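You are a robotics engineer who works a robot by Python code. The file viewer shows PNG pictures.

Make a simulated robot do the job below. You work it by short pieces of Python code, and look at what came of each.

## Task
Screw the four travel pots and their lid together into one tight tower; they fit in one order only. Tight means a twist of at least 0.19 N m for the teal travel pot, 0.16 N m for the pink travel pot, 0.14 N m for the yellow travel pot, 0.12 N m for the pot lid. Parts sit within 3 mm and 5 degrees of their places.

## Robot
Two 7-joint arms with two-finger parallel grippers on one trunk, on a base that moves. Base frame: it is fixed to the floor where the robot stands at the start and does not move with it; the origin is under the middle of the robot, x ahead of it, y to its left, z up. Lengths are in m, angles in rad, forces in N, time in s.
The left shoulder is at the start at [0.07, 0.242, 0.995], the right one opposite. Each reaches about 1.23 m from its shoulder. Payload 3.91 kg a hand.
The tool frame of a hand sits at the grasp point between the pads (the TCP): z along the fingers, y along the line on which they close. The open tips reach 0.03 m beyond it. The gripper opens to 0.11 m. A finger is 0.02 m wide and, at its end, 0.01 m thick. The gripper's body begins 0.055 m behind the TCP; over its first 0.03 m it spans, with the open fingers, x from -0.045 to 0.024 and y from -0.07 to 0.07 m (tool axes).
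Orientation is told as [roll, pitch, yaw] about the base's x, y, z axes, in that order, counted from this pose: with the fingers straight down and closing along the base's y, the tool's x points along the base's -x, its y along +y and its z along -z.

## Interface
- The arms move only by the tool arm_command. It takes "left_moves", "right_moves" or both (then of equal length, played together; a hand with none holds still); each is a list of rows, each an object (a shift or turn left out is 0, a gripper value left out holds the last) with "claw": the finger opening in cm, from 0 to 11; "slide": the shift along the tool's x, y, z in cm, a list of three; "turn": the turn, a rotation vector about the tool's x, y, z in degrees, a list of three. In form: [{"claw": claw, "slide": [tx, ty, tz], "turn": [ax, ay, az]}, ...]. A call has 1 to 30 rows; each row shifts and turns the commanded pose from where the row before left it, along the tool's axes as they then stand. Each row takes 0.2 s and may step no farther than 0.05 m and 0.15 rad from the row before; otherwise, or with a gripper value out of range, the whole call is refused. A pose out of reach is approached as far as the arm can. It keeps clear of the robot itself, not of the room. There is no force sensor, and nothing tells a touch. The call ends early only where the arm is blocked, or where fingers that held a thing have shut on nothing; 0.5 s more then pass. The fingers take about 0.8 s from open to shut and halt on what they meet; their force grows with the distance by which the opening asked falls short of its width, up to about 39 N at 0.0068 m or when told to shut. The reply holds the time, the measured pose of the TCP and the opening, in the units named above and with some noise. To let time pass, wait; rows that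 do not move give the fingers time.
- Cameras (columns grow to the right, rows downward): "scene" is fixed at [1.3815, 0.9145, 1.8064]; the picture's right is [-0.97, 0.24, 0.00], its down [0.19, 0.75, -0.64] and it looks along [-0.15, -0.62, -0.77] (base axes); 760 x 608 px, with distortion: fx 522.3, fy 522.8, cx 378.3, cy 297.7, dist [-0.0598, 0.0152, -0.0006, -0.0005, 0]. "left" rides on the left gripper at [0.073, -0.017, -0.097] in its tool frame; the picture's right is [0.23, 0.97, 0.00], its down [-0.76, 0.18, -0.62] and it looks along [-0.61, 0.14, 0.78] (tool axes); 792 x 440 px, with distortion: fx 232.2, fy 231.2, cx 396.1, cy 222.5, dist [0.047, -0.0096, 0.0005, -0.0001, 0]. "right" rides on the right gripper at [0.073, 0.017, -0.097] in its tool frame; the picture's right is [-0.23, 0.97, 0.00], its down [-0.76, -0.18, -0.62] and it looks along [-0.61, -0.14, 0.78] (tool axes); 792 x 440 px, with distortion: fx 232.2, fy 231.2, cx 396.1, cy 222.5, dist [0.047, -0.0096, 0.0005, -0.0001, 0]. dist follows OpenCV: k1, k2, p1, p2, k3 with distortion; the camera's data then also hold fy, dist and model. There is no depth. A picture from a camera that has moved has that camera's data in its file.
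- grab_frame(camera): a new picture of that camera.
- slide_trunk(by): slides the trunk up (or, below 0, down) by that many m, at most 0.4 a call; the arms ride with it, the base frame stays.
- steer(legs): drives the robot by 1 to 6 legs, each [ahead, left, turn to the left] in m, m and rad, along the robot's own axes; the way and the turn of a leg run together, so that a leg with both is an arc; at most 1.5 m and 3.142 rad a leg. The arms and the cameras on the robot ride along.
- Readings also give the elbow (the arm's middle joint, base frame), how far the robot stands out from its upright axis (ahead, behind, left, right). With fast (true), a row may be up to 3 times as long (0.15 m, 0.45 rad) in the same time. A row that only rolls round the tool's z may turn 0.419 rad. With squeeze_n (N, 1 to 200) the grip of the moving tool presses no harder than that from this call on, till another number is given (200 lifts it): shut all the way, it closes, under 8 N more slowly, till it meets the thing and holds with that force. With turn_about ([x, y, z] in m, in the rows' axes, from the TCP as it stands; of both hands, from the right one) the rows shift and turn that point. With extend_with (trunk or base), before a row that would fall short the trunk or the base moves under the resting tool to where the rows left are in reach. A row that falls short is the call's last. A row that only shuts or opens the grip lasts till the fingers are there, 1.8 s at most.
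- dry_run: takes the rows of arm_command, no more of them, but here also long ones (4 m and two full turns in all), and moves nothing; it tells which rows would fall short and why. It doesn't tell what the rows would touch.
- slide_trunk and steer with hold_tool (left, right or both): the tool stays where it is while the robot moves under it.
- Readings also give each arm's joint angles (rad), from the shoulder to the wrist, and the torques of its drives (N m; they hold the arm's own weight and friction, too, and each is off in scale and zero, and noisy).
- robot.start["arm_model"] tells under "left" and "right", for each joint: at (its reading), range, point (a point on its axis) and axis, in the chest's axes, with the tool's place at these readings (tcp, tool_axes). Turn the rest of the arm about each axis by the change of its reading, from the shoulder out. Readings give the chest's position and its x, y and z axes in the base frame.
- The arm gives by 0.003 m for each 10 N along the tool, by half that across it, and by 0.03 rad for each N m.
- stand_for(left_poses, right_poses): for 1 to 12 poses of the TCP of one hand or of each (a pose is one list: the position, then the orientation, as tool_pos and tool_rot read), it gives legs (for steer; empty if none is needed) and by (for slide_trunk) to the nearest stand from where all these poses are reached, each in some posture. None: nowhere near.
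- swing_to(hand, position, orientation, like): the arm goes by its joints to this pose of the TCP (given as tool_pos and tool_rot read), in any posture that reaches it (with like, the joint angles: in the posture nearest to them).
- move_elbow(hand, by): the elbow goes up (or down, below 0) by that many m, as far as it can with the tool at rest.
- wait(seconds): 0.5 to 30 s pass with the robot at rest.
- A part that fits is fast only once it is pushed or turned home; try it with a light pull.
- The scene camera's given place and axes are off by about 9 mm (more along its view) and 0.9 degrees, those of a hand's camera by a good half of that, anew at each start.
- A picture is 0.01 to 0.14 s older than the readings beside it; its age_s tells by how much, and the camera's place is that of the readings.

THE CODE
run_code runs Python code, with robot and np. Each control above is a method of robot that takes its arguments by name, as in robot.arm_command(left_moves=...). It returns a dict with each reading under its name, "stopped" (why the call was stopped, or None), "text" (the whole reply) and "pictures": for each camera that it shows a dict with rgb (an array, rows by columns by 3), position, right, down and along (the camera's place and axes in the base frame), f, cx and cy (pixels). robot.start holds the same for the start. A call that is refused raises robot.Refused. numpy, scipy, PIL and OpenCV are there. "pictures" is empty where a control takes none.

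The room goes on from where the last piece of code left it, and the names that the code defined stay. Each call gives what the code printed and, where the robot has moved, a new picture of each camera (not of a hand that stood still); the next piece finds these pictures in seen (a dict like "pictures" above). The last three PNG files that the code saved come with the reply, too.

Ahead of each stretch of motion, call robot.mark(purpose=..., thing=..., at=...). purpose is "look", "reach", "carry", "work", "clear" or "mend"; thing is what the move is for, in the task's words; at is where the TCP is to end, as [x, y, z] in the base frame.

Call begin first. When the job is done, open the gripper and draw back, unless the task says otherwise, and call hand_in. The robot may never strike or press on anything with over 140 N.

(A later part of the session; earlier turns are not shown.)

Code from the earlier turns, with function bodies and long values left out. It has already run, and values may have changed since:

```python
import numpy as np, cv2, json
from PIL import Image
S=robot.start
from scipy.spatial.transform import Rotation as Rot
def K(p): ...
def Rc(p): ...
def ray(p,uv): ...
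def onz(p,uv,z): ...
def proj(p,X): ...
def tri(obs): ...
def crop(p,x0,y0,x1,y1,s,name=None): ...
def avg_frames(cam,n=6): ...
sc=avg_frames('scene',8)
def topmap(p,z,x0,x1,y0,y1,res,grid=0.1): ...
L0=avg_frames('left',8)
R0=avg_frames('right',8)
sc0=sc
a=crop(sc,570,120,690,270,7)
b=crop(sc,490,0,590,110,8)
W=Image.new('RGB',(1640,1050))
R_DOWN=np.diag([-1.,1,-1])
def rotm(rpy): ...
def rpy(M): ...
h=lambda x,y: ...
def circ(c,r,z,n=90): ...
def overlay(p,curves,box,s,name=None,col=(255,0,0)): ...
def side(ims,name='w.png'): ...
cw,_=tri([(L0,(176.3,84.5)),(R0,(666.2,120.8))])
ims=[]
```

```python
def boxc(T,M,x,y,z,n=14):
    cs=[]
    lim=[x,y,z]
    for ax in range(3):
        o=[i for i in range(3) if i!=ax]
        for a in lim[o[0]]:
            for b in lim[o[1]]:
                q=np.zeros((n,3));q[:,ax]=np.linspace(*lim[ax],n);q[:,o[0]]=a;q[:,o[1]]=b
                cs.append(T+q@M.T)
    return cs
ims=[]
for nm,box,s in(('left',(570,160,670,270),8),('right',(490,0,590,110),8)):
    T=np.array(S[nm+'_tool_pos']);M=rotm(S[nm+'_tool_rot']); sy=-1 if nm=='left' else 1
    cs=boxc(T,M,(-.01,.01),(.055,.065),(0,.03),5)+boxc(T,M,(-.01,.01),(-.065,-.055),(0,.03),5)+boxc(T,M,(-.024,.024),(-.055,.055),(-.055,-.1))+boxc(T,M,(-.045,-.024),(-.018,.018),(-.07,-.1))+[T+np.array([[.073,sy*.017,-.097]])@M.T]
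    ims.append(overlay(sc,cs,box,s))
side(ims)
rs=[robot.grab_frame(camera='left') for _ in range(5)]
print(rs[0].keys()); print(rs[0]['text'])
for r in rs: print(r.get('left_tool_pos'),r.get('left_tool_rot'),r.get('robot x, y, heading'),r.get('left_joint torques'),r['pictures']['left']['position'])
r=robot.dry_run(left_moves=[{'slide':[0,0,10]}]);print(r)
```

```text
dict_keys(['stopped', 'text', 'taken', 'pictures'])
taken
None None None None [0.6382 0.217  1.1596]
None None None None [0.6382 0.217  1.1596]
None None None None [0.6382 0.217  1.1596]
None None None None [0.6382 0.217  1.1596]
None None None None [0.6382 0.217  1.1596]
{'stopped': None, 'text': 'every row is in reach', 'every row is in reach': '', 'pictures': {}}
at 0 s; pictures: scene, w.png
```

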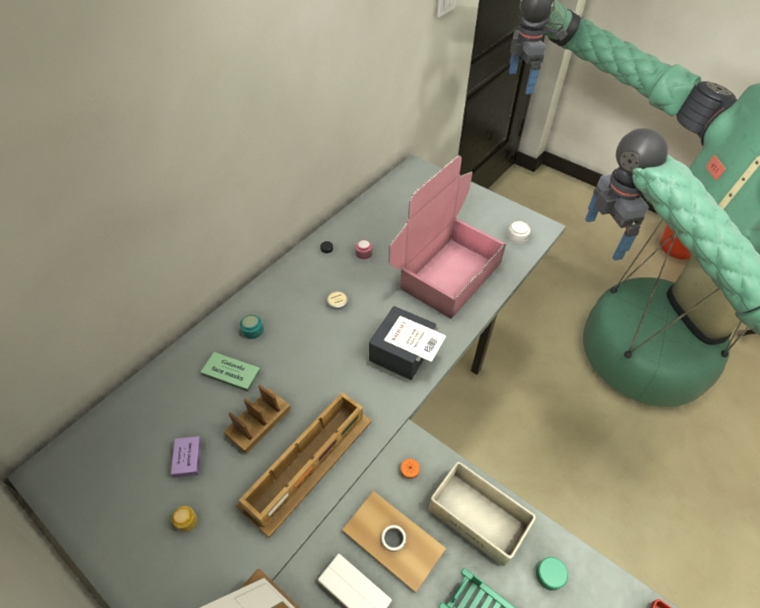

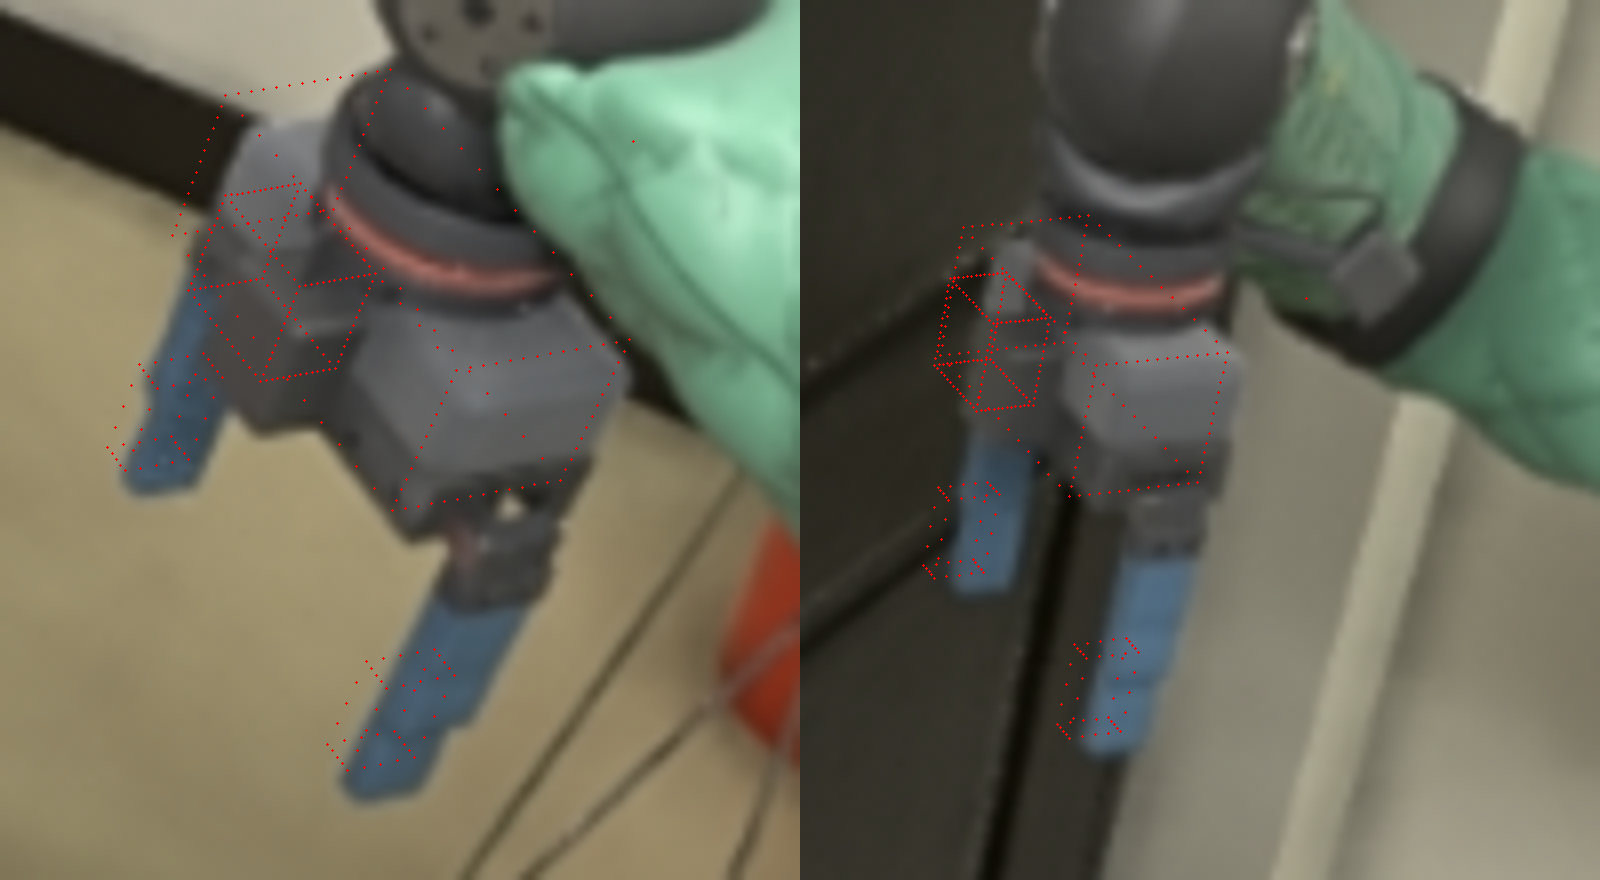

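```python
from scipy.spatial.transform import Slerp
cur={h_:(np.array(S[h_+'_tool_pos']),rotm([0,0,0])) for h_ in('left','right')}
def Rdown(yaw_deg): return rotm([0,0,np.radians(yaw_deg)])
def Rside(az_deg,tilt_deg):
    # fingers point along azimuth az, tilted down by tilt; camera up
    a,t=np.radians(az_deg),np.radians(tilt_deg)
    z=np.array([np.cos(a)*np.cos(t),np.sin(a)*np.cos(t),-np.sin(t)]);x=np.array([np.cos(a)*np.sin(t),np.sin(a)*np.sin(t),np.cos(t)])
    return np.stack([x,np.cross(z,x),z],1)
def rows_from(start,poses):
    p,M=start;rows=[]
    for q in poses:
        r={'slide':(M.T@(np.array(q[0])-p)*100).tolist(),'turn':np.degrees(Rot.from_matrix(M.T@q[1]).as_rotvec()).tolist()}
        if len(q)>2 and q[2] is not None: r['claw']=float(q[2])
        rows.append(r);p,M=np.array(q[0]),q[1]
    return rows
AM=S['arm_model']
def fk(hand,q):
    m=AM[hand];R=np.eye(3);t=np.zeros(3);pts=[]
    for i in range(7):
        p=np.array(m['point'][i]);a=np.array(m['axis'][i]);a/=np.linalg.norm(a)
        pts.append(R@p+t)
        Ri=Rot.from_rotvec(a*(q[i]-m['at'][i])).as_matrix()
        t=t+R@(p-Ri@p);R=R@Ri
    return R@np.array(m['tcp'])+t,R@np.array(m['tool_axes']).T,np.array(pts)
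from scipy.optimize import least_squares
def ik(hand,p,M,chest,q0,w=0.01):
    cp,cR=chest;pl=cR.T@(p-cp);Ml=cR.T@M;rg=np.array(AM[hand]['range'])
    def f(q):
        a,B,_=fk(hand,q);return np.r_[(a-pl)*3,Rot.from_matrix(Ml.T@B).as_rotvec(),w*(q-q0)*np.array([1,1,1,1,.3,.3,.1])]
    s=least_squares(f,np.clip(q0,rg[:,0]+1e-3,rg[:,1]-1e-3),bounds=(rg[:,0],rg[:,1]))
    return s.x,np.linalg.norm(s.fun[:6]),fk(hand,s.x)[2]@cR.T+cp
TH=np.radians(37.8);U=np.array([np.cos(TH),np.sin(TH),0]);V=np.array([np.sin(TH),-np.cos(TH),0]);O=np.array([.592,-.03,0])
def uv2(u,v,z=0): return O+u*U+v*V+[0,0,z]
def touv(p): p=np.array(p);return np.array([(p-O)@U,(p-O)@V,p[2]])
np.set_printoptions(precision=4,suppress=True,linewidth=160)
hd=np.radians(-52.2);b=uv2(.33,-.55);print('stand',b)
for dz in (0.2,0.3):
  chest=(b+[0,0,.994+dz],Rot.from_euler('z',hd).as_matrix())
  qR=np.array(S['right_joint angles']);qL=np.array(S['left_joint angles'])
  W0=np.array([.747,-.0305,.79])
  Ms=Rside(-52.2,20)
  for flip in (0,1):
    Mx=Ms@Rot.from_euler('z',np.pi*flip).as_matrix()
    for q7 in(-2,0,2):
        q0=qR.copy();q0[6]=q7
        q,e,pts=ik('right',W0+[0,0,.017]-Ms[:,2]*.022,Mx,chest,q0);print('hold',flip,q,round(e,4),touv(pts[3]))
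  for n,p in(('white',W0+[0,0,.07]),('teal',[1.496,.118,.83]),('pink',[1.177,-.07,.83]),('yellow',[1.662,.54,.83]),('lid',[1.272,-.11,.825])):
    q,e,pts=ik('left',np.array(p),Rdown(-52.2),chest,qL);print(n,q,round(e,4),touv(pts[3]))
```

```text
stand [0.5157 0.6068 0.    ]
hold 0 [ 1.0469  0.9912 -1.7672  2.2886 -0.3384 -1.3383 -1.376 ] 0.0001 [-0.3442 -0.208   1.0288]
hold 0 [-0.1802 -0.4014  0.2106  2.2798 -2.8623  0.8808 -0.6076] 0.0862 [ 0.2922 -0.5384  0.6957]
hold 0 [ 1.8394  0.4412 -2.5656  2.2852 -2.8623  1.5489  2.4251] 0.2908 [-0.124  -0.0017  1.3022]
hold 1 [-0.1723  0.2599 -0.0474  2.2838 -2.8623  0.8825 -3.002 ] 0.2468 [-0.0492 -0.5373  0.6735]
hold 1 [ 1.8391  0.4411 -2.5656  2.2852 -2.8623  1.5491 -0.7164] 0.2909 [-0.124  -0.0016  1.3021]
hold 1 [ 1.0487  0.991  -1.7695  2.2885 -0.3384 -1.3387  1.7669] 0.0001 [-0.3441 -0.2077  1.0292]
white [ 1.2654  0.1514 -1.5119  1.6741 -1.8615  1.6138 -1.6337] 0.0001 [0.6183 0.0286 1.0391]
teal [ 1.2691  0.6588 -1.3199  0.8934 -1.7943  1.4794 -2.9258] 0.0002 [ 0.876  -0.0555  1.0737]
pink [ 1.2669  0.4052 -1.3878  1.178  -1.8459  1.5257 -2.3873] 0.0001 [0.753  0.0026 1.0525]
yellow [ 1.5501  1.252  -1.9152  1.2223 -1.5726  1.1992 -3.002 ] 0.2238 [ 1.0761 -0.2862  1.1796]
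lid [ 1.2914  0.2823 -1.3344  0.7887 -1.8671  1.4987 -2.6553] 0.0003 [0.6894 0.0238 1.0617]
hold 0 [ 0.9317  0.93   -1.8008  2.1349 -0.4819 -1.2938 -1.2752] 0.0001 [-0.3236 -0.2091  1.0816]
hold 0 [-0.239  -0.4014  0.2069  2.1325 -2.8623  0.6883 -0.6381] 0.0189 [ 0.2923 -0.5676  0.7995]
hold 0 [-0.239  -0.4014  0.2069  2.1325 -2.8623  0.6883 -0.6381] 0.0189 [ 0.2923 -0.5676  0.7995]
hold 1 [-0.2401  0.2714 -0.0853  2.1279 -2.8623  0.6532 -3.002 ] 0.2615 [-0.0539 -0.5723  0.7793]
hold 1 [ 1.663   0.3688 -2.5656  2.1341 -2.8623  1.5775 -0.6708] 0.3608 [-0.0876  0.0235  1.3164]
hold 1 [ 0.9334  0.9297 -1.8031  2.1347 -0.4818 -1.2944  1.8677] 0.0001 [-0.3235 -0.2087  1.0819]
white [ 1.1568  0.144  -1.562   1.602  -1.9736  1.5354 -1.6779] 0.0001 [0.6142 0.0082 1.0822]
teal [ 1.1864  0.5926 -1.3318  0.7625 -1.8045  1.3638 -2.9846] 0.0003 [ 0.8455 -0.0494  1.131 ]
pink [ 1.1802  0.3646 -1.4131  1.0786 -1.8947  1.419  -2.431 ] 0.0002 [ 0.7319 -0.0055  1.1071]
yellow [ 1.395   1.1944 -1.9066  1.1498 -1.5722  1.0551 -3.002 ] 0.2331 [ 1.0635 -0.2626  1.244 ]
lid [ 1.2106  0.2108 -1.3348  0.6312 -1.9028  1.3863 -2.731 ] 0.0004 [0.6512 0.0179 1.1184]
at 0 s; pictures: none, as the robot has not moved
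```

```python
hd=np.radians(-60);b=uv2(.38,-.48);dz=.35;print(b)
Rb=Rot.from_euler('z',hd).as_matrix()
def rel(p,M): return Rb.T@(np.array(p)-b)-[0,0,dz],Rb.T@M
for tilt in (15,20,25):
    Ms=Rside(-52.2,tilt); hp=W0+[0,0,.018]-Ms[:,2]*.023
    Rp=[rel(hp-Ms[:,2]*.08+[0,0,.1],Rside(-52.2,45)),rel(hp,Ms)]
    Lp=[rel(uv2(.6,.2,1.25),Rdown(0)),rel(uv2(.4,.1,1.1),Rdown(90)),rel(W0+[0,0,.15],Rdown(190)),rel(W0+[0,0,.074],Rdown(190))]+[rel(W0+[0,0,.074],Rdown(y)) for y in range(170,-125,-20)]
    Rp+=[Rp[-1]]*(len(Lp)-len(Rp))
    Lp=[q+(5.3,) for q in Lp];Rp=[q+(5.8,) for q in Rp]
    try: print(tilt,robot.dry_run(left_moves=rows_from(cur['left'],Lp),right_moves=rows_from(cur['right'],Rp))['text'])
    except robot.Refused as e: print('ref',e)
```

```text
[0.5981 0.5822 0.    ]
15 right hand would fall short: row 1, 2, 3, 4, 5, 6, 7, 8, 9, 10, 11, 12, 13, 14, 15, 16, 17, 18, 19 (row 1: joint 4 at its end (1 is at the shoulder); short by 0.14 m and 0.768 rad; another posture of the arm reaches the last pose; with extend_with the robot looks for a place from which the rows are in reach)
20 right hand would fall short: row 1, 2, 3, 4, 5, 6, 7, 8, 9, 10, 11, 12, 13, 14, 15, 16, 17, 18, 19 (row 1: joint 4 at its end (1 is at the shoulder); short by 0.144 m and 0.803 rad; another posture of the arm reaches the last pose; with extend_with the robot looks for a place from which the rows are in reach)
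25 right hand would fall short: row 1, 2, 3, 4, 5, 6, 7, 8, 9, 10, 11, 12, 13, 14, 15, 16, 17, 18, 19 (row 1: joint 4 at its end (1 is at the shoulder); short by 0.136 m and 0.768 rad; another posture of the arm reaches the last pose; with extend_with the robot looks for a place from which the rows are in reach)
at 0 s; pictures: scene
```

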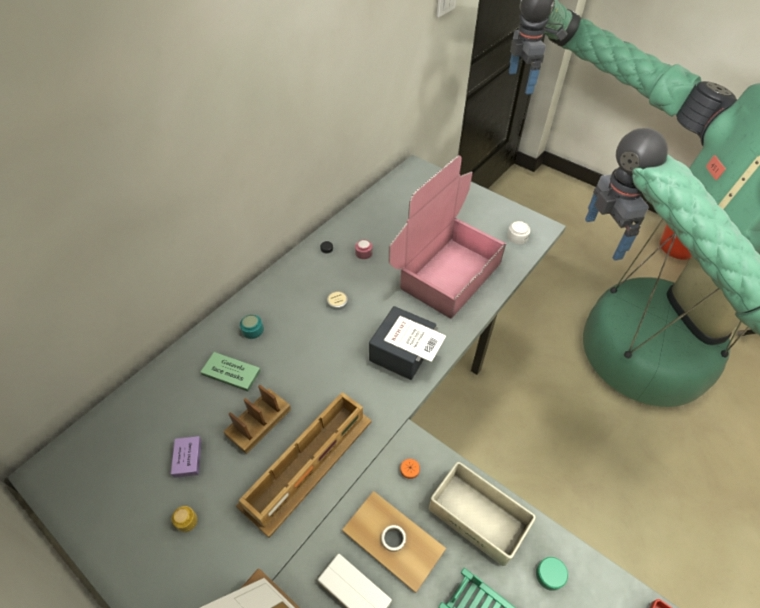

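```python
def dry(Lp=None,Rp=None):
    kw={}
    if Lp and Rp:
        n=max(len(Lp),len(Rp));Lp=Lp+[Lp[-1]]*(n-len(Lp));Rp=Rp+[Rp[-1]]*(n-len(Rp))
    if Lp: kw['left_moves']=rows_from(cur['left'],Lp)
    if Rp: kw['right_moves']=rows_from(cur['right'],Rp)
    try: return robot.dry_run(**kw)['text']
    except robot.Refused as e: return 'ref '+str(e)
chest=(b+[0,0,.994+dz],Rb)
for tilt in (15,22):
    Ms=Rside(-52.2,tilt); hp=W0+[0,0,.018]-Ms[:,2]*.023
    q,e,pts=ik('right',hp,Ms,chest,np.array([.93,.93,-1.8,2.13,-.48,-1.29,-1.27]));print(q,e,touv(pts[3]))
    Rp=[]
    for s in np.linspace(0,1,9)[1:-1]:
        a,B,_=fk('right',qR+(q-qR)*s);Rp.append((a+[0,0,.994],Rot.from_matrix(B).as_matrix(),5.8))
        if tilt==22: print(touv(Rb@a+chest[0]))
    Rp.append(rel(hp,Ms)+(5.8,))
    Lp=[rel(uv2(.6,.2,1.25),Rdown(0))]*6+[rel(uv2(.4,.1,1.1),Rdown(90)),rel(W0+[0,0,.15],Rdown(190)),rel(W0+[0,0,.074],Rdown(190))]+[rel(W0+[0,0,.074],Rdown(y)) for y in range(170,-125,-20)]
    Lp=[x+(5.3,) for x in Lp]
    print(tilt,dry(Lp,Rp))
```

```text
[ 0.8492  0.8951 -1.8655  2.0806 -0.7382 -1.2461 -1.1942] 1.0668468316539433e-05 [-0.3005 -0.239   1.0985]
15 every row is in reach
[ 0.8731  0.9096 -1.8475  2.1153 -0.577  -1.2023 -1.2693] 5.438023882161802e-06 [-0.3058 -0.2379  1.1092]
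[-0.0055  0.1305  1.3549]
[0.0744 0.1614 1.2776]
[0.1383 0.1818 1.2117]
[0.1791 0.1964 1.1481]
[0.1942 0.2024 1.0771]
[0.1856 0.1906 0.994 ]
[0.1591 0.1501 0.9028]
22 every row is in reach
at 0 s; pictures: scene
```

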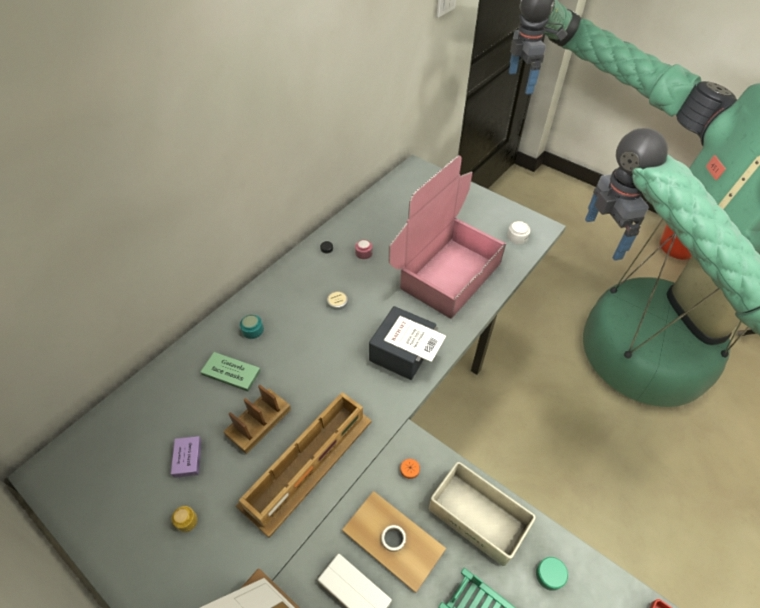

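```python
th=hd-0.0;d=b[:2]
Vm=np.array([[np.sin(th),-(1-np.cos(th))],[1-np.cos(th),np.sin(th)]])/th
leg=np.linalg.solve(Vm,d);print(leg)
robot.mark(purpose='reach',thing='teal travel pot',at=(Rb@cur['left'][0]+b+[0,0,dz]).tolist())
r=robot.slide_trunk(by=dz);print(r['text'])
r=robot.steer(legs=[[float(leg[0]),float(leg[1]),float(th)]]);print(r['text'])
```

```text
[0.2376 0.8411]
time_s: 4.9
left_tool_pos: [0.7133, 0.2342, 1.4111]
left_tool_rot: [0.002, 0.002, 0.0]
left_grip_width: 0.11
left_joint angles: [1.642, 0.824, -1.143, 1.861, -1.379, 2.012, -2.053]
left_joint torques: [31.93, 2.25, 13.49, -1.62, -0.32, -0.11, 0.38]
left_elbow: [0.46, 0.6187, 1.3893]
right_tool_pos: [0.6392, -0.3928, 1.4342]
right_tool_rot: [0.001, 0.002, 0.0]
right_grip_width: 0.1101
right_joint angles: [1.761, 1.14, -1.22, 1.96, -1.281, 2.012, -2.241]
right_joint torques: [25.16, -7.0, 14.8, -2.0, 0.16, 0.27, -0.12]
right_elbow: [0.3226, -0.7203, 1.4048]
trunk travel left (down, up): [-0.79, 0.15]
robot x, y, heading: [0.001, -0.0027, 0.005]
stands out: [0.776, 0.27, 0.71, 0.812]
chest position: [0.011, -0.0018, 1.3439]
chest axes: [[1.0, 0.0, -0.0091], [0.0, 1.0, 0.0011], [0.0091, -0.0011, 1.0]]
time_s: 9.7
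left_tool_pos: [1.1625, 0.0859, 1.413]
left_tool_rot: [0.002, 0.001, -1.048]
left_grip_width: 0.11
left_joint angles: [1.644, 0.826, -1.143, 1.862, -1.377, 2.012, -2.051]
left_joint torques: [30.55, 1.95, 12.85, -2.43, -0.43, -0.3, 0.28]
left_elbow: [1.3634, 0.4943, 1.3876]
right_tool_pos: [0.5815, -0.1628, 1.4354]
right_tool_rot: [0.0, 0.002, -1.048]
right_grip_width: 0.1101
right_joint angles: [1.761, 1.14, -1.22, 1.962, -1.281, 2.012, -2.239]
right_joint torques: [25.05, -7.18, 14.91, -2.7, 0.08, 0.16, -0.37]
right_elbow: [0.1375, -0.0519, 1.4059]
trunk travel left (down, up): [-0.79, 0.15]
robot x, y, heading: [0.6043, 0.5842, -1.045]
stands out: [0.775, 0.27, 0.712, 0.81]
chest position: [0.6084, 0.5744, 1.3431]
chest axes: [[0.4992, -0.8664, -0.0092], [0.8665, 0.4992, -0.0003], [0.0049, -0.0078, 1.0]]
cut short: leg 1
at 10 s; pictures: scene, right, left
```

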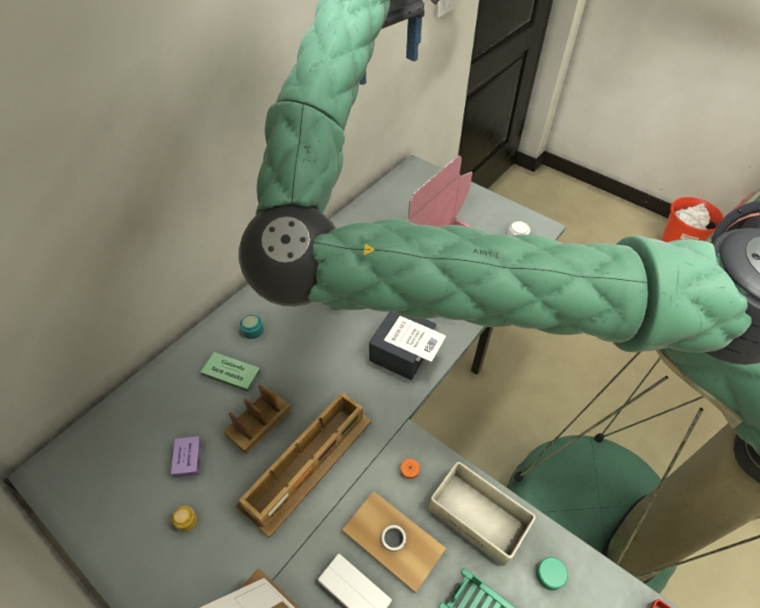

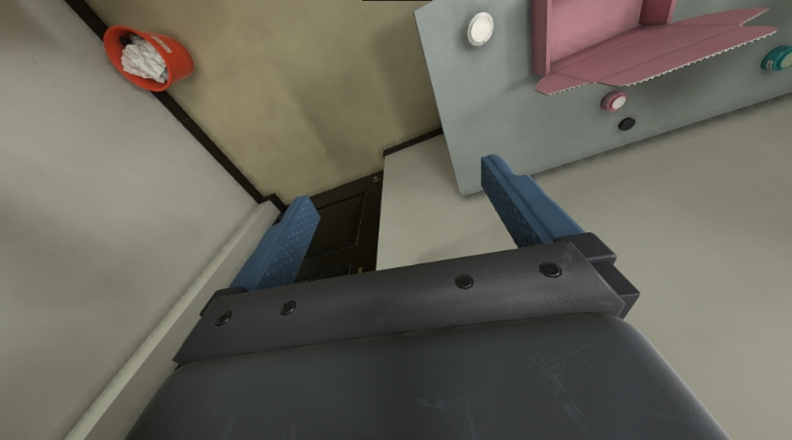

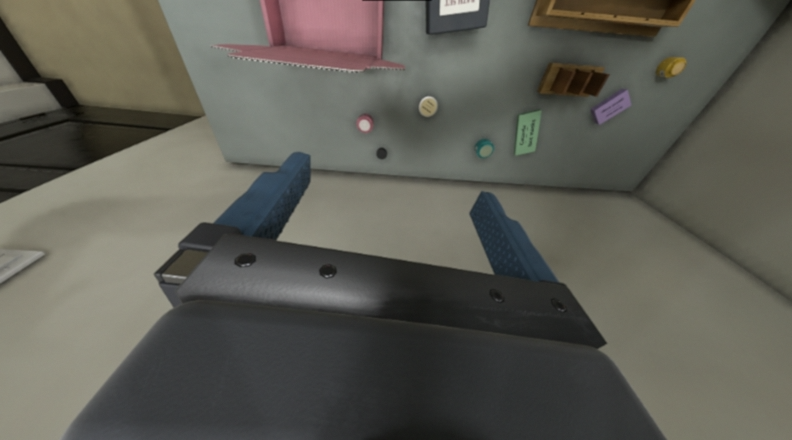

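```python
print({k:v for k,v in r.items() if k in('stopped','cut short')})
last=r
L1=avg_frames('left',6);R1=avg_frames('right',6)
print(L1['position'],R1['position'])
crop(L1,200,0,720,200,3,'l.png');crop(R1,400,0,792,200,4,'r.png')
```

```text
{'stopped': None, 'cut short': 'leg 1'}
[1.1099 0.1388 1.5112] [ 0.5595 -0.0931  1.5327]
at 10 s; pictures: l.png, r.png
```

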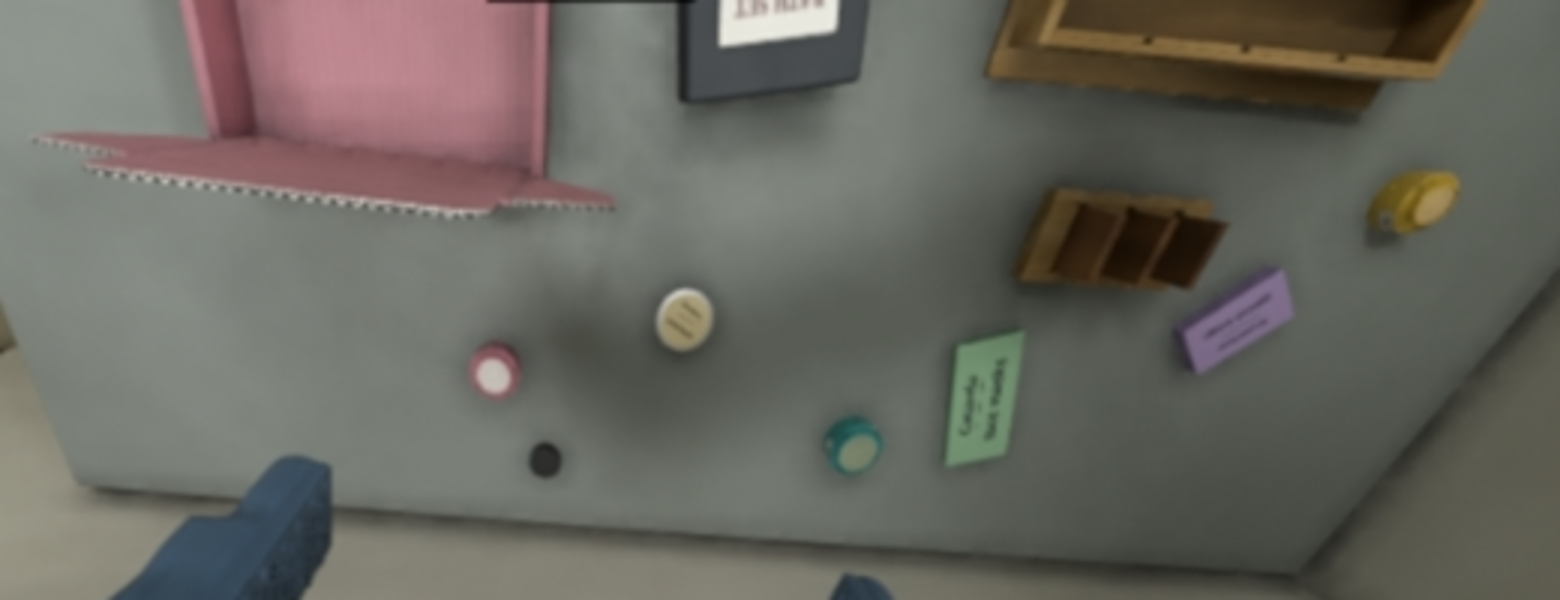

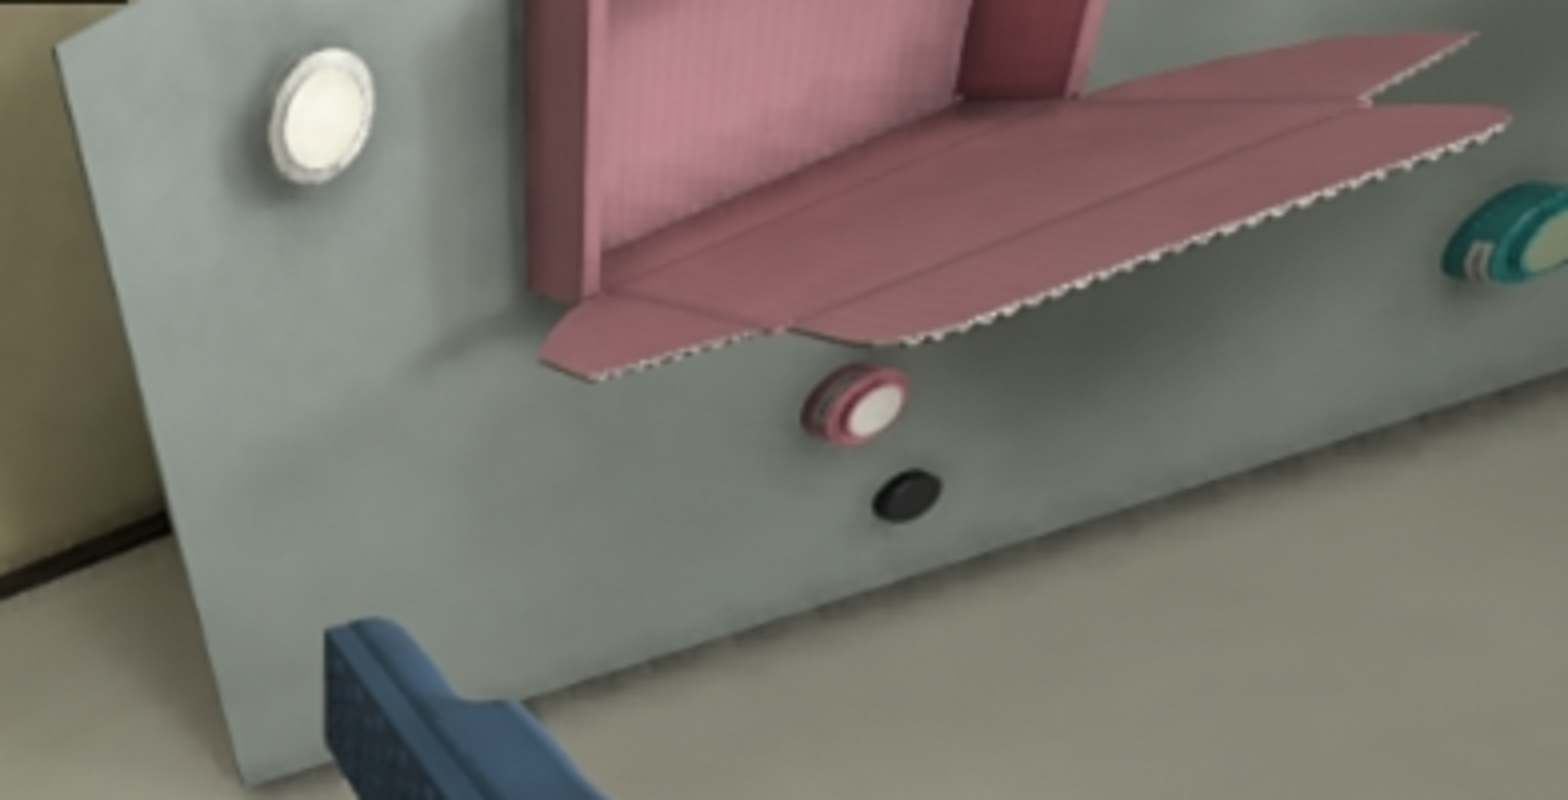

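```python
cl=lambda x,y:(200+(x+.5)/3-.5,(y+.5)/3-.5); cr=lambda x,y:(400+(x+.5)/4-.5,(y+.5)/4-.5)
OBS={'white':[(sc0,(519.5,227.5)),(L0,(176.3,84.5)),(R0,(666.2,120.8)),(R1,cr(324,113))],
'pink':[(sc0,(363.4,243.9)),(L1,cl(493,375)),(R1,cr(876,411))],
'lid':[(sc0,(326.2,246)),(L1,cl(545,461)),(R1,cr(911,497))],
'teal':[(sc0,(249.7,321.5)),(L1,cl(855,453))],
'yellow':[(sc0,(181,515.5)),(L1,cl(1433,203))],
'corner0':[(sc0,(565,227)),(R1,cr(55,48))],
'corner1':[(sc0,(412,155.5)),(R1,cr(247,786)),(R0,(392,245)),(L1,cl(79,483))],
'flapnear':[(sc0,h(943,345)),(L0,h(72,500)),(L1,cl(33,138)),(R1,cr(595,380))],
'flapfar':[(sc0,h(779,492)),(L1,cl(613,205)),(R1,cr(1477,35))],
'topfar':[(sc0,h(819,399)),(L1,cl(490,213)),(R1,cr(1508,120))]}
for k,o in OBS.items():
    X,e=tri(o);print(k,X,touv(X),np.round(e,4))
print(onz(R1,cr(324,113),.826))
def chestof(r): return np.array(r['chest position']),np.array(r['chest axes']).T
def meas(r,hand): return np.array(r[hand+'_tool_pos']),rotm(r[hand+'_tool_rot'])
for h_ in cur: cur[h_]=meas(last,h_)
chest=chestof(last);qL=np.array(last['left_joint angles']);qR=np.array(last['right_joint angles'])
print(chest[1]@fk('left',qL)[0]+chest[0])
Ms=Rside(-52.2,22); hp=W0+[0,0,.018]-Ms[:,2]*.023; pre=hp-Ms[:,2]*.07+[0,0,.04]
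qpre,e,pts=ik('right',pre,Ms,chest,np.array([.93,.93,-1.8,2.13,-.48,-1.29,-1.27]));print(qpre,e,touv(pts[3]))
for s in np.linspace(0,1,11):
    a,B,pts=fk('right',qR+(qpre-qR)*s);print(touv(chest[1]@a+chest[0]),touv(chest[1]@pts[5]+chest[0]))
```

```text
white [ 0.7451 -0.0285  0.8246] [0.1219 0.0926 0.8246] [0.0025 0.004  0.0021 0.0032]
pink [ 1.1763 -0.0638  0.8243] [0.441  0.3848 0.8243] [0.0028 0.0008 0.0022]
lid [ 1.271  -0.1015  0.8012] [0.4927 0.4727 0.8012] [0.0044 0.0012 0.0036]
teal [1.4934 0.1231 0.8231] [0.8061 0.4315 0.8231] [0.0039 0.0039]
yellow [1.6565 0.5445 0.8244] [1.1932 0.1984 0.8244] [0.0062 0.0062]
corner0 [ 0.5851 -0.0413  0.779 ] [-0.0124  0.0047  0.779 ] [0.0021 0.0021]
corner1 [ 0.9266 -0.467   0.7901] [-0.0034  0.5504  0.7901] [0.0041 0.0007 0.0042 0.003 ]
flapnear [ 0.8864 -0.0947  0.986 ] [0.193  0.2315 0.986 ] [0.0026 0.0029 0.0015 0.0017]
flapfar [1.1545 0.1148 0.9844] [0.5332 0.2304 0.9844] [0.0024 0.0007 0.0019]
topfar [1.1011 0.0707 1.0701] [0.464  0.2325 1.0701] [0.0017 0.0015 0.0013]
[ 0.7416 -0.0277  0.826 ]
[1.159 0.095 1.418]
[ 0.8701  1.0178 -1.8655  2.3385 -0.6016 -1.302  -1.3406] 1.9615414177689708e-05 [-0.3337 -0.2692  1.1338]
[-0.087   0.0902  1.4403] [-0.0866  0.089   1.6302]
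[-0.0171  0.1248  1.3629] [-0.065   0.1169  1.5465]
[0.0516 0.1437 1.2968] [-0.0432  0.1312  1.461 ]
[0.1124 0.1524 1.2424] [-0.0211  0.1319  1.3759]
[0.1603 0.1557 1.1966] [0.0009 0.1194 1.2934]
[0.1915 0.1563 1.1539] [0.0229 0.0945 1.2156]
[0.2051 0.1532 1.1087] [0.0444 0.0584 1.1444]
[0.2017 0.1424 1.0571] [0.0654 0.0124 1.0815]
[0.1842 0.1179 0.9988] [ 0.0855 -0.0417  1.0282]
[0.1562 0.0744 0.9381] [ 0.1045 -0.1021  0.9855]
[0.1222 0.0091 0.8828] [ 0.1222 -0.1669  0.954 ]
at 10 s; pictures: none, as the robot has not moved
```

```python
# obstacles as boxes in (u,v,z)
OB={'lid':((.25,.49),(.22,.24),(.79,1.082)),'flaps':((.19,.54),(.22,.24),(.86,1.015)),'box':((.24,.485),(.075,.235),(.79,.865)),
'printer':((.52,.69),(.0,.19),(.79,.895)),'wall':((-2,2),(.55,1),(0,3)),'wall2':((1.37,2),(-2,2),(0,3)),'rack':((.88,1.06),(.2,.3),(.79,.88)),
'tray':((.80,1.14),(.04,.14),(.79,.85)),'card':((1.12,1.37),(-.9,.04),(.79,1.12))}
def handpts(p,M,w,hand='left'):
    sy=-1 if hand=='left' else 1
    q=[[x,s*(w/2+.012),z] for x in(-.01,.01) for s in(-1,1) for z in(.03,0,-.05)]+[[x,s*.058,z] for x in(-.026,.026) for s in(-1,1) for z in(-.055,-.1)]
    q+=[[-.045,s*.02,z] for s in(-1,1) for z in(-.058,-.1)]+[[.08+a,sy*.018+b_,-.106+c] for a in(-.015,.015) for b_ in(-.013,.013) for c in(-.015,.015)]
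    return p+np.array(q)@M.T
def clear(pts,rad=0):
    q=np.stack([(pts-O)@U,(pts-O)@V,pts[:,2]],1);out={}
    for k,bx in OB.items():
        bx=np.array(bx);out[k]=(np.linalg.norm(np.maximum(0,np.maximum(bx[:,0]-q,q-bx[:,1])),axis=1)-rad).min()
    return out
def armclear(p,M,w,jp,hand='left'):
    a=clear(handpts(p,M,w,hand))
    s=np.linspace(0,1,15)[:,None];fa=jp[3]*(1-s)+jp[5]*s
    b_=clear(fa,np.linspace(.075,.055,15))
    return {k:min(a[k],b_[k]) for k in a}
def worst(ds):
    o={k:round(float(min(d[k] for d in ds)),3) for k in ds[0]};return {k:v for k,v in o.items() if v<.12}
for tgt in[(.1222,.009,.883),(.06,-.02,.93),(.03,-.02,.95),(.06,-.04,.93)]:
    qp,e,pts=ik('right',uv2(*tgt),Ms,chest,qpre);ds=[]
    for s in np.linspace(0,1,31):
        a,B,pts=fk('right',qR+(qp-qR)*s);ds.append(armclear(chest[1]@a+chest[0],chest[1]@B,.11,pts@chest[1].T+chest[0],'right'))
    print(tgt,qp,worst(ds))
for n,p in(('white',W0+[0,0,.074]),('teal',[1.494,.122,.83]),('pink',[1.176,-.064,.83]),('yellow',[1.657,.544,.83]),('lid',[1.271,-.102,.825])):
    q0=qL.copy();q0[6]=0
    q,e,pts=ik('left',np.array(p),Rdown(120),chest,q0);print(n,q,round(e,4),touv(pts[3]),worst([armclear(np.array(p),Rdown(120),.07,pts)]))
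```

```text
(0.1222, 0.009, 0.883) [ 0.8701  1.018  -1.8656  2.339  -0.6017 -1.3023 -1.3408] {'lid': 0.06, 'flaps': 0.043, 'box': 0.042}
(0.06, -0.02, 0.93) [ 0.897   1.2136 -1.8616  2.4428 -0.6141 -1.2012 -1.3336] {'lid': 0.112, 'flaps': 0.104, 'box': 0.118}
(0.03, -0.02, 0.95) [ 0.9194  1.2993 -1.8421  2.4624 -0.5954 -1.1257 -1.3286] {}
(0.06, -0.04, 0.93) [ 0.8774  1.2304 -1.8811  2.4661 -0.6532 -1.2176 -1.3263] {'lid': 0.111, 'flaps': 0.106}
white [ 1.1019  0.1991 -1.6045  1.7074 -2.0448  1.5141  1.5311] 0.0001 [0.6205 0.1104 1.0992] {'lid': 0.045, 'flaps': 0.056, 'box': 0.07}
teal [ 1.1027  0.9339 -1.4485  1.2431 -1.7566  1.2405  0.3242] 0.0001 [ 0.982  -0.0047  1.1884] {'wall': 0.019, 'rack': 0.103, 'card': 0.079}
pink [ 1.1176  0.5841 -1.4773  1.4028 -1.9212  1.3544  0.8404] 0.0001 [0.8228 0.0843 1.1396] {'lid': 0.023, 'flaps': 0.009, 'box': 0.105, 'wall': 0.067}
yellow [ 1.0552  1.4559 -1.6488  1.2941 -1.4553  0.9871 -0.1929] 0.0001 [ 1.1327 -0.217   1.2916] {'wall2': 0.116, 'rack': 0.073, 'tray': 0.043, 'card': -0.052}
lid [ 1.1307  0.5328 -1.4278  1.1383 -1.883   1.3378  0.616 ] 0.0001 [0.7966 0.096  1.1413] {'lid': 0.086, 'flaps': 0.058, 'wall': 0.0}
at 10 s; pictures: none, as the robot has not moved
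```

```python
tg=uv2(.075,-.01,.92);qp,e,pts=ik('right',tg,Ms,chest,qpre);print(qp)
robot.mark(purpose='reach',thing='white travel pot',at=tg.tolist())
last=robot.swing_to(hand='right',position=tg.tolist(),orientation=rpy(Ms).tolist(),like=qp.tolist());print(last['text'])
print(tg,rpy(Ms))
```

```text
[ 0.8948  1.1631 -1.8603  2.4186 -0.6039 -1.2274 -1.339 ]
time_s: 16.0
left_tool_pos: [1.161, 0.0854, 1.4126]
left_tool_rot: [0.002, 0.001, -1.048]
left_grip_width: 0.11
left_joint angles: [1.641, 0.822, -1.143, 1.857, -1.381, 2.012, -2.056]
left_joint torques: [31.37, 2.12, 12.7, -2.37, -0.48, -0.18, 0.33]
left_elbow: [1.3652, 0.4922, 1.39]
right_tool_pos: [0.6461, 0.0241, 0.922]
right_tool_rot: [-0.002, 1.187, 2.227]
right_grip_width: 0.1101
right_joint angles: [0.84, 1.166, -1.803, 2.429, -0.611, -1.23, -1.363]
right_joint torques: [15.31, 23.15, 8.37, 11.94, -1.08, -0.22, -0.27]
right_elbow: [0.0947, 0.0084, 1.1745]
trunk travel left (down, up): [-0.79, 0.15]
robot x, y, heading: [0.604, 0.5841, -1.043]
stands out: [0.775, 0.27, 0.71, 0.806]
chest position: [0.6072, 0.5749, 1.3451]
chest axes: [[0.4994, -0.8663, -0.0076], [0.8664, 0.4994, 0.0007], [0.0032, -0.0069, 1.0]]
[0.6451 0.0239 0.92  ] [-0.      1.1868  2.2305]
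at 16 s; pictures: scene, right
```

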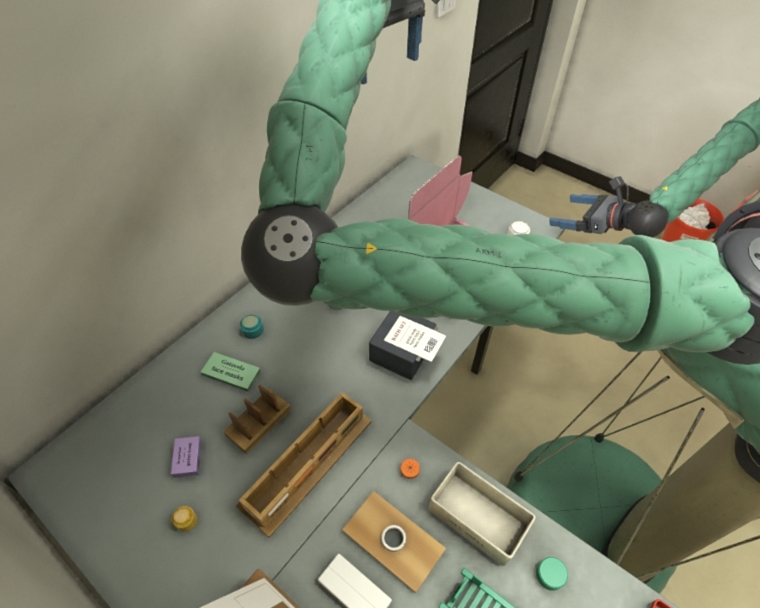

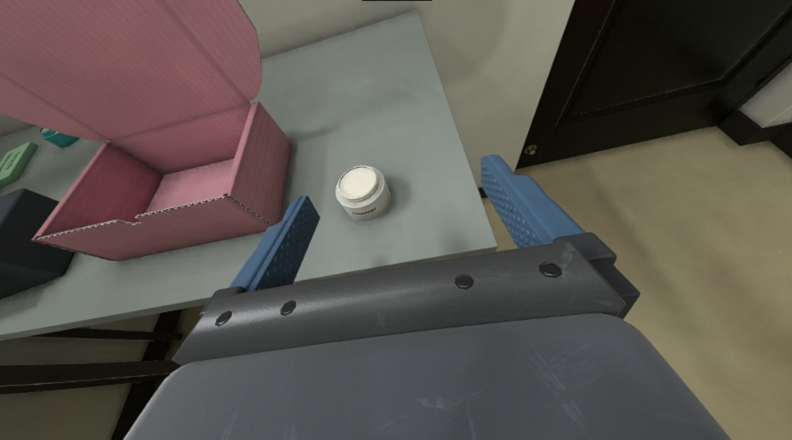

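```python
VIEWS={}
def snap(hand,name,n=5):
    p=avg_frames(hand,n);p['T']=meas(last,hand);p['w']=last[hand+'_grip_width'];p['hand']=hand;VIEWS[name]=p;return p
R2=snap('right','R2')
cur['right']=(tg,Ms)
cur['left']=(np.array(last['left_tool_pos']),rotm([0,0,-1.048]))
claw={'left':11.,'right':11.};yawL=np.degrees(-1.048)
def prof(n,ramp=3):
    v=np.array([min(1,(i+.6)/ramp,(n-i-.4)/ramp) for i in range(n)]);return np.cumsum(v)/v.sum()
def smooth(pts,it=4):
    P=np.array(pts,float)
    for _ in range(it):
        if len(P)<3: break
        Q=[P[0]]
        for a,b_ in zip(P[:-1],P[1:]): Q+=[.75*a+.25*b_,.25*a+.75*b_]
        Q.append(P[-1]);P=np.array(Q)
    return P
def along(P,s):
    d=np.r_[0,np.cumsum(np.linalg.norm(np.diff(P,axis=0),axis=1))]
    if d[-1]<1e-9: return np.repeat(P[:1],len(s),0)
    return np.stack([np.interp(s*d[-1],d,P[:,i]) for i in range(3)],1)
def lpath(way,yaw,n,w=None,yr=(0,1),ramp=3,wr=(0,1)):
    s=prof(n,ramp);P=along(smooth([cur['left'][0]]+list(way)),s)
    sy=np.clip((s-yr[0])/(yr[1]-yr[0]),0,1);sw=np.clip((s-wr[0])/(wr[1]-wr[0]),0,1)
    return [(P[i],Rdown(yawL+(yaw-yawL)*sy[i]),None if w is None else claw['left']+(w-claw['left'])*sw[i]) for i in range(n)]
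def rpath(way,M,n,w=None,ramp=3):
    s=prof(n,ramp);P=along(smooth([cur['right'][0]]+list(way)),s)
    sl=Slerp([0,1],Rot.from_matrix([cur['right'][1],M]))
    return [(P[i],sl(min(1,s[i])).as_matrix(),None if w is None else claw['right']+(w-claw['right'])*s[i]) for i in range(n)]
LOG=[]
def go(Lp=None,Rp=None,quiet=False,**kw):
    global last,yawL
    if Lp and Rp:
        n=max(len(Lp),len(Rp));Lp=Lp+[Lp[-1]]*(n-len(Lp));Rp=Rp+[Rp[-1]]*(n-len(Rp))
    if Lp: kw['left_moves']=rows_from(cur['left'],Lp)
    if Rp: kw['right_moves']=rows_from(cur['right'],Rp)
    last=robot.arm_command(**kw)
    for h_,Q in(('left',Lp),('right',Rp)):
        if Q:
            if h_=='left':
                for q in Q:
                    yawL+=(np.degrees(rpy(q[1])[2])-yawL+180)%360-180
            cur[h_]=(np.array(Q[-1][0]),Q[-1][1])
            for q in Q:
                if len(q)>2 and q[2] is not None: claw[h_]=q[2]
    LOG.append({k:v for k,v in last.items() if k!='pictures'})
    if not quiet or last['stopped']: rep()
    return last
KN=set(S.keys())
def rep():
    print('t',last['time_s'],'stopped',last['stopped'],{k:v for k,v in last.items() if k not in KN})
    for h_ in('left','right'):
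        p,M=meas(last,h_)
        print(' ',h_,p,'err mm',np.round((p-cur[h_][0])*1e3,1),'rot err',np.round(Rot.from_matrix(M@cur[h_][1].T).as_rotvec(),4),'w',last[h_+'_grip_width'])
        print('    q',last[h_+'_joint angles'],'tau',last[h_+'_joint torques'],'elbow uv',touv(last[h_+'_elbow']))
TEAL=np.array([1.494,.122,.79]);W0=np.array([.745,-.029,.79]);hp=W0+[0,0,.018]-Ms[:,2]*.023
Lp=lpath([TEAL+[-.04,.02,.25],TEAL+[0,0,.10]],38,18,8.0)
Rp=rpath([hp-Ms[:,2]*.05+[0,0,.008]],Ms,18,8.5)
print(dry(Lp,Rp))
robot.mark(purpose='reach',thing='teal travel pot',at=Lp[-1][0].tolist())
go(Lp,Rp);L2=snap('left','L2');R3=snap('right','R3')
```

```text
every row is in reach
t 20.8 stopped None {"left joints allow a turn about the tool's z of": [1.92, -4.014], "right joints allow a turn about the tool's z of": [6.283, -2.094]}
  left [1.4945 0.1226 0.8929] err mm [0.5 0.6 2.9] rot err [-0.0002 -0.0014  0.0008] w 0.0812
    q [1.262, 0.997, -1.587, 1.342, -1.682, 1.258, -1.065] tau [30.55, 12.49, 13.28, 0.56, -0.41, -0.13, 0.3] elbow uv [ 1.0027 -0.0102  1.247 ]
  right [0.7046 0.0246 0.8434] err mm [1.1 0.1 0.1] rot err [ 0.004  -0.0022 -0.0033] w 0.086
    q [0.789, 0.99, -1.801, 2.258, -0.641, -1.26, -1.326] tau [16.32, 20.56, 9.41, 12.21, -1.2, -0.28, -0.27] elbow uv [-0.3247 -0.2793  1.1083]
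at 21 s; pictures: scene, right, left
```

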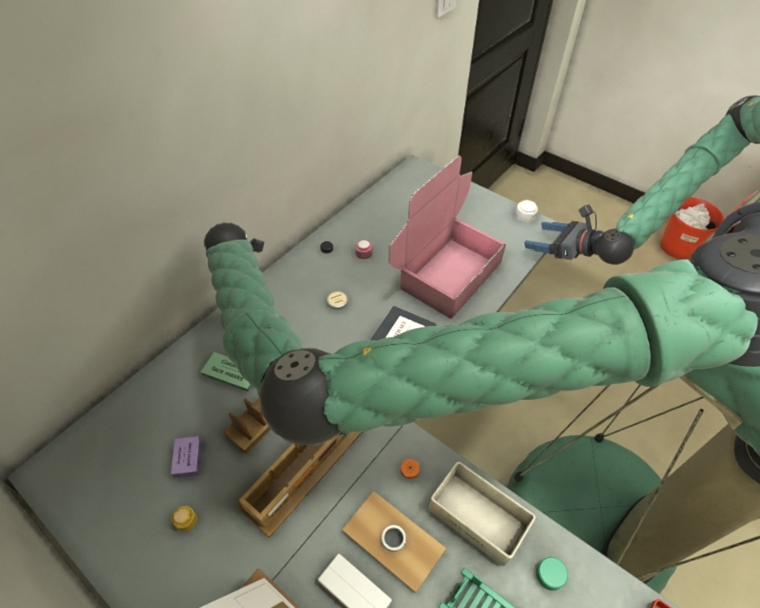

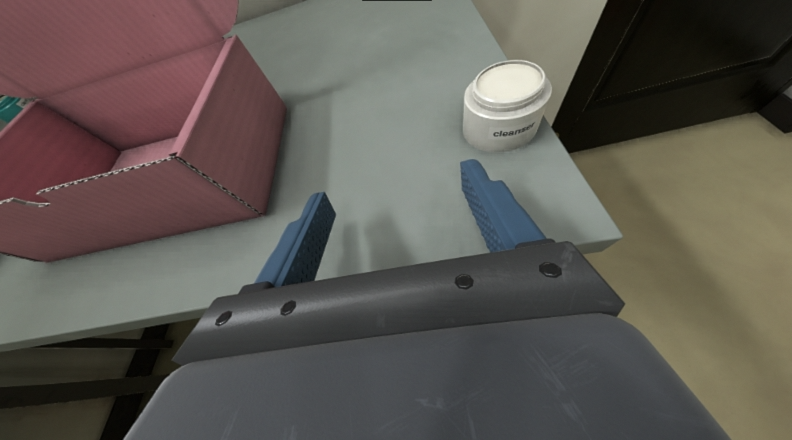

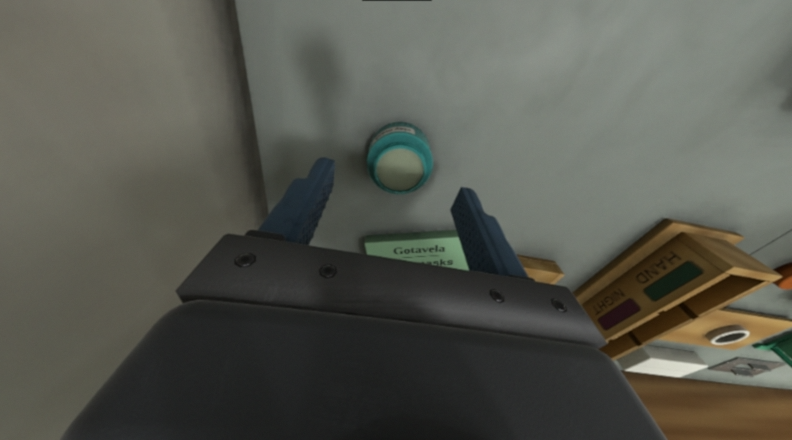

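```python
sc1=avg_frames('scene',5)
print(touv(onz(R3,(509,82),.826)),touv(onz(sc1,(527.5,206),.826)),touv(onz(R2,(358,183),.826)))
print('corner',touv(onz(R3,(622,237),.79)),touv(onz(R2,(497,246),.79)),'edge',touv(onz(R3,(471,0),.79)),touv(onz(R3,(0,345),.79)))
side([crop(R3,440,40,580,170,7),crop(L2,345,105,455,215,8)])
crop(R2,300,130,440,250,7,'r.png')
```

```text
[0.0272 0.1366 0.826 ] [0.0286 0.1147 0.826 ] [0.1298 0.1044 0.826 ]
corner [-0.0064  0.015   0.79  ] [-0.0041  0.0155  0.79  ] edge [-0.0033  0.3777  0.79  ] [0.4882 0.0067 0.79  ]
at 21 s; pictures: w.png, r.png
```

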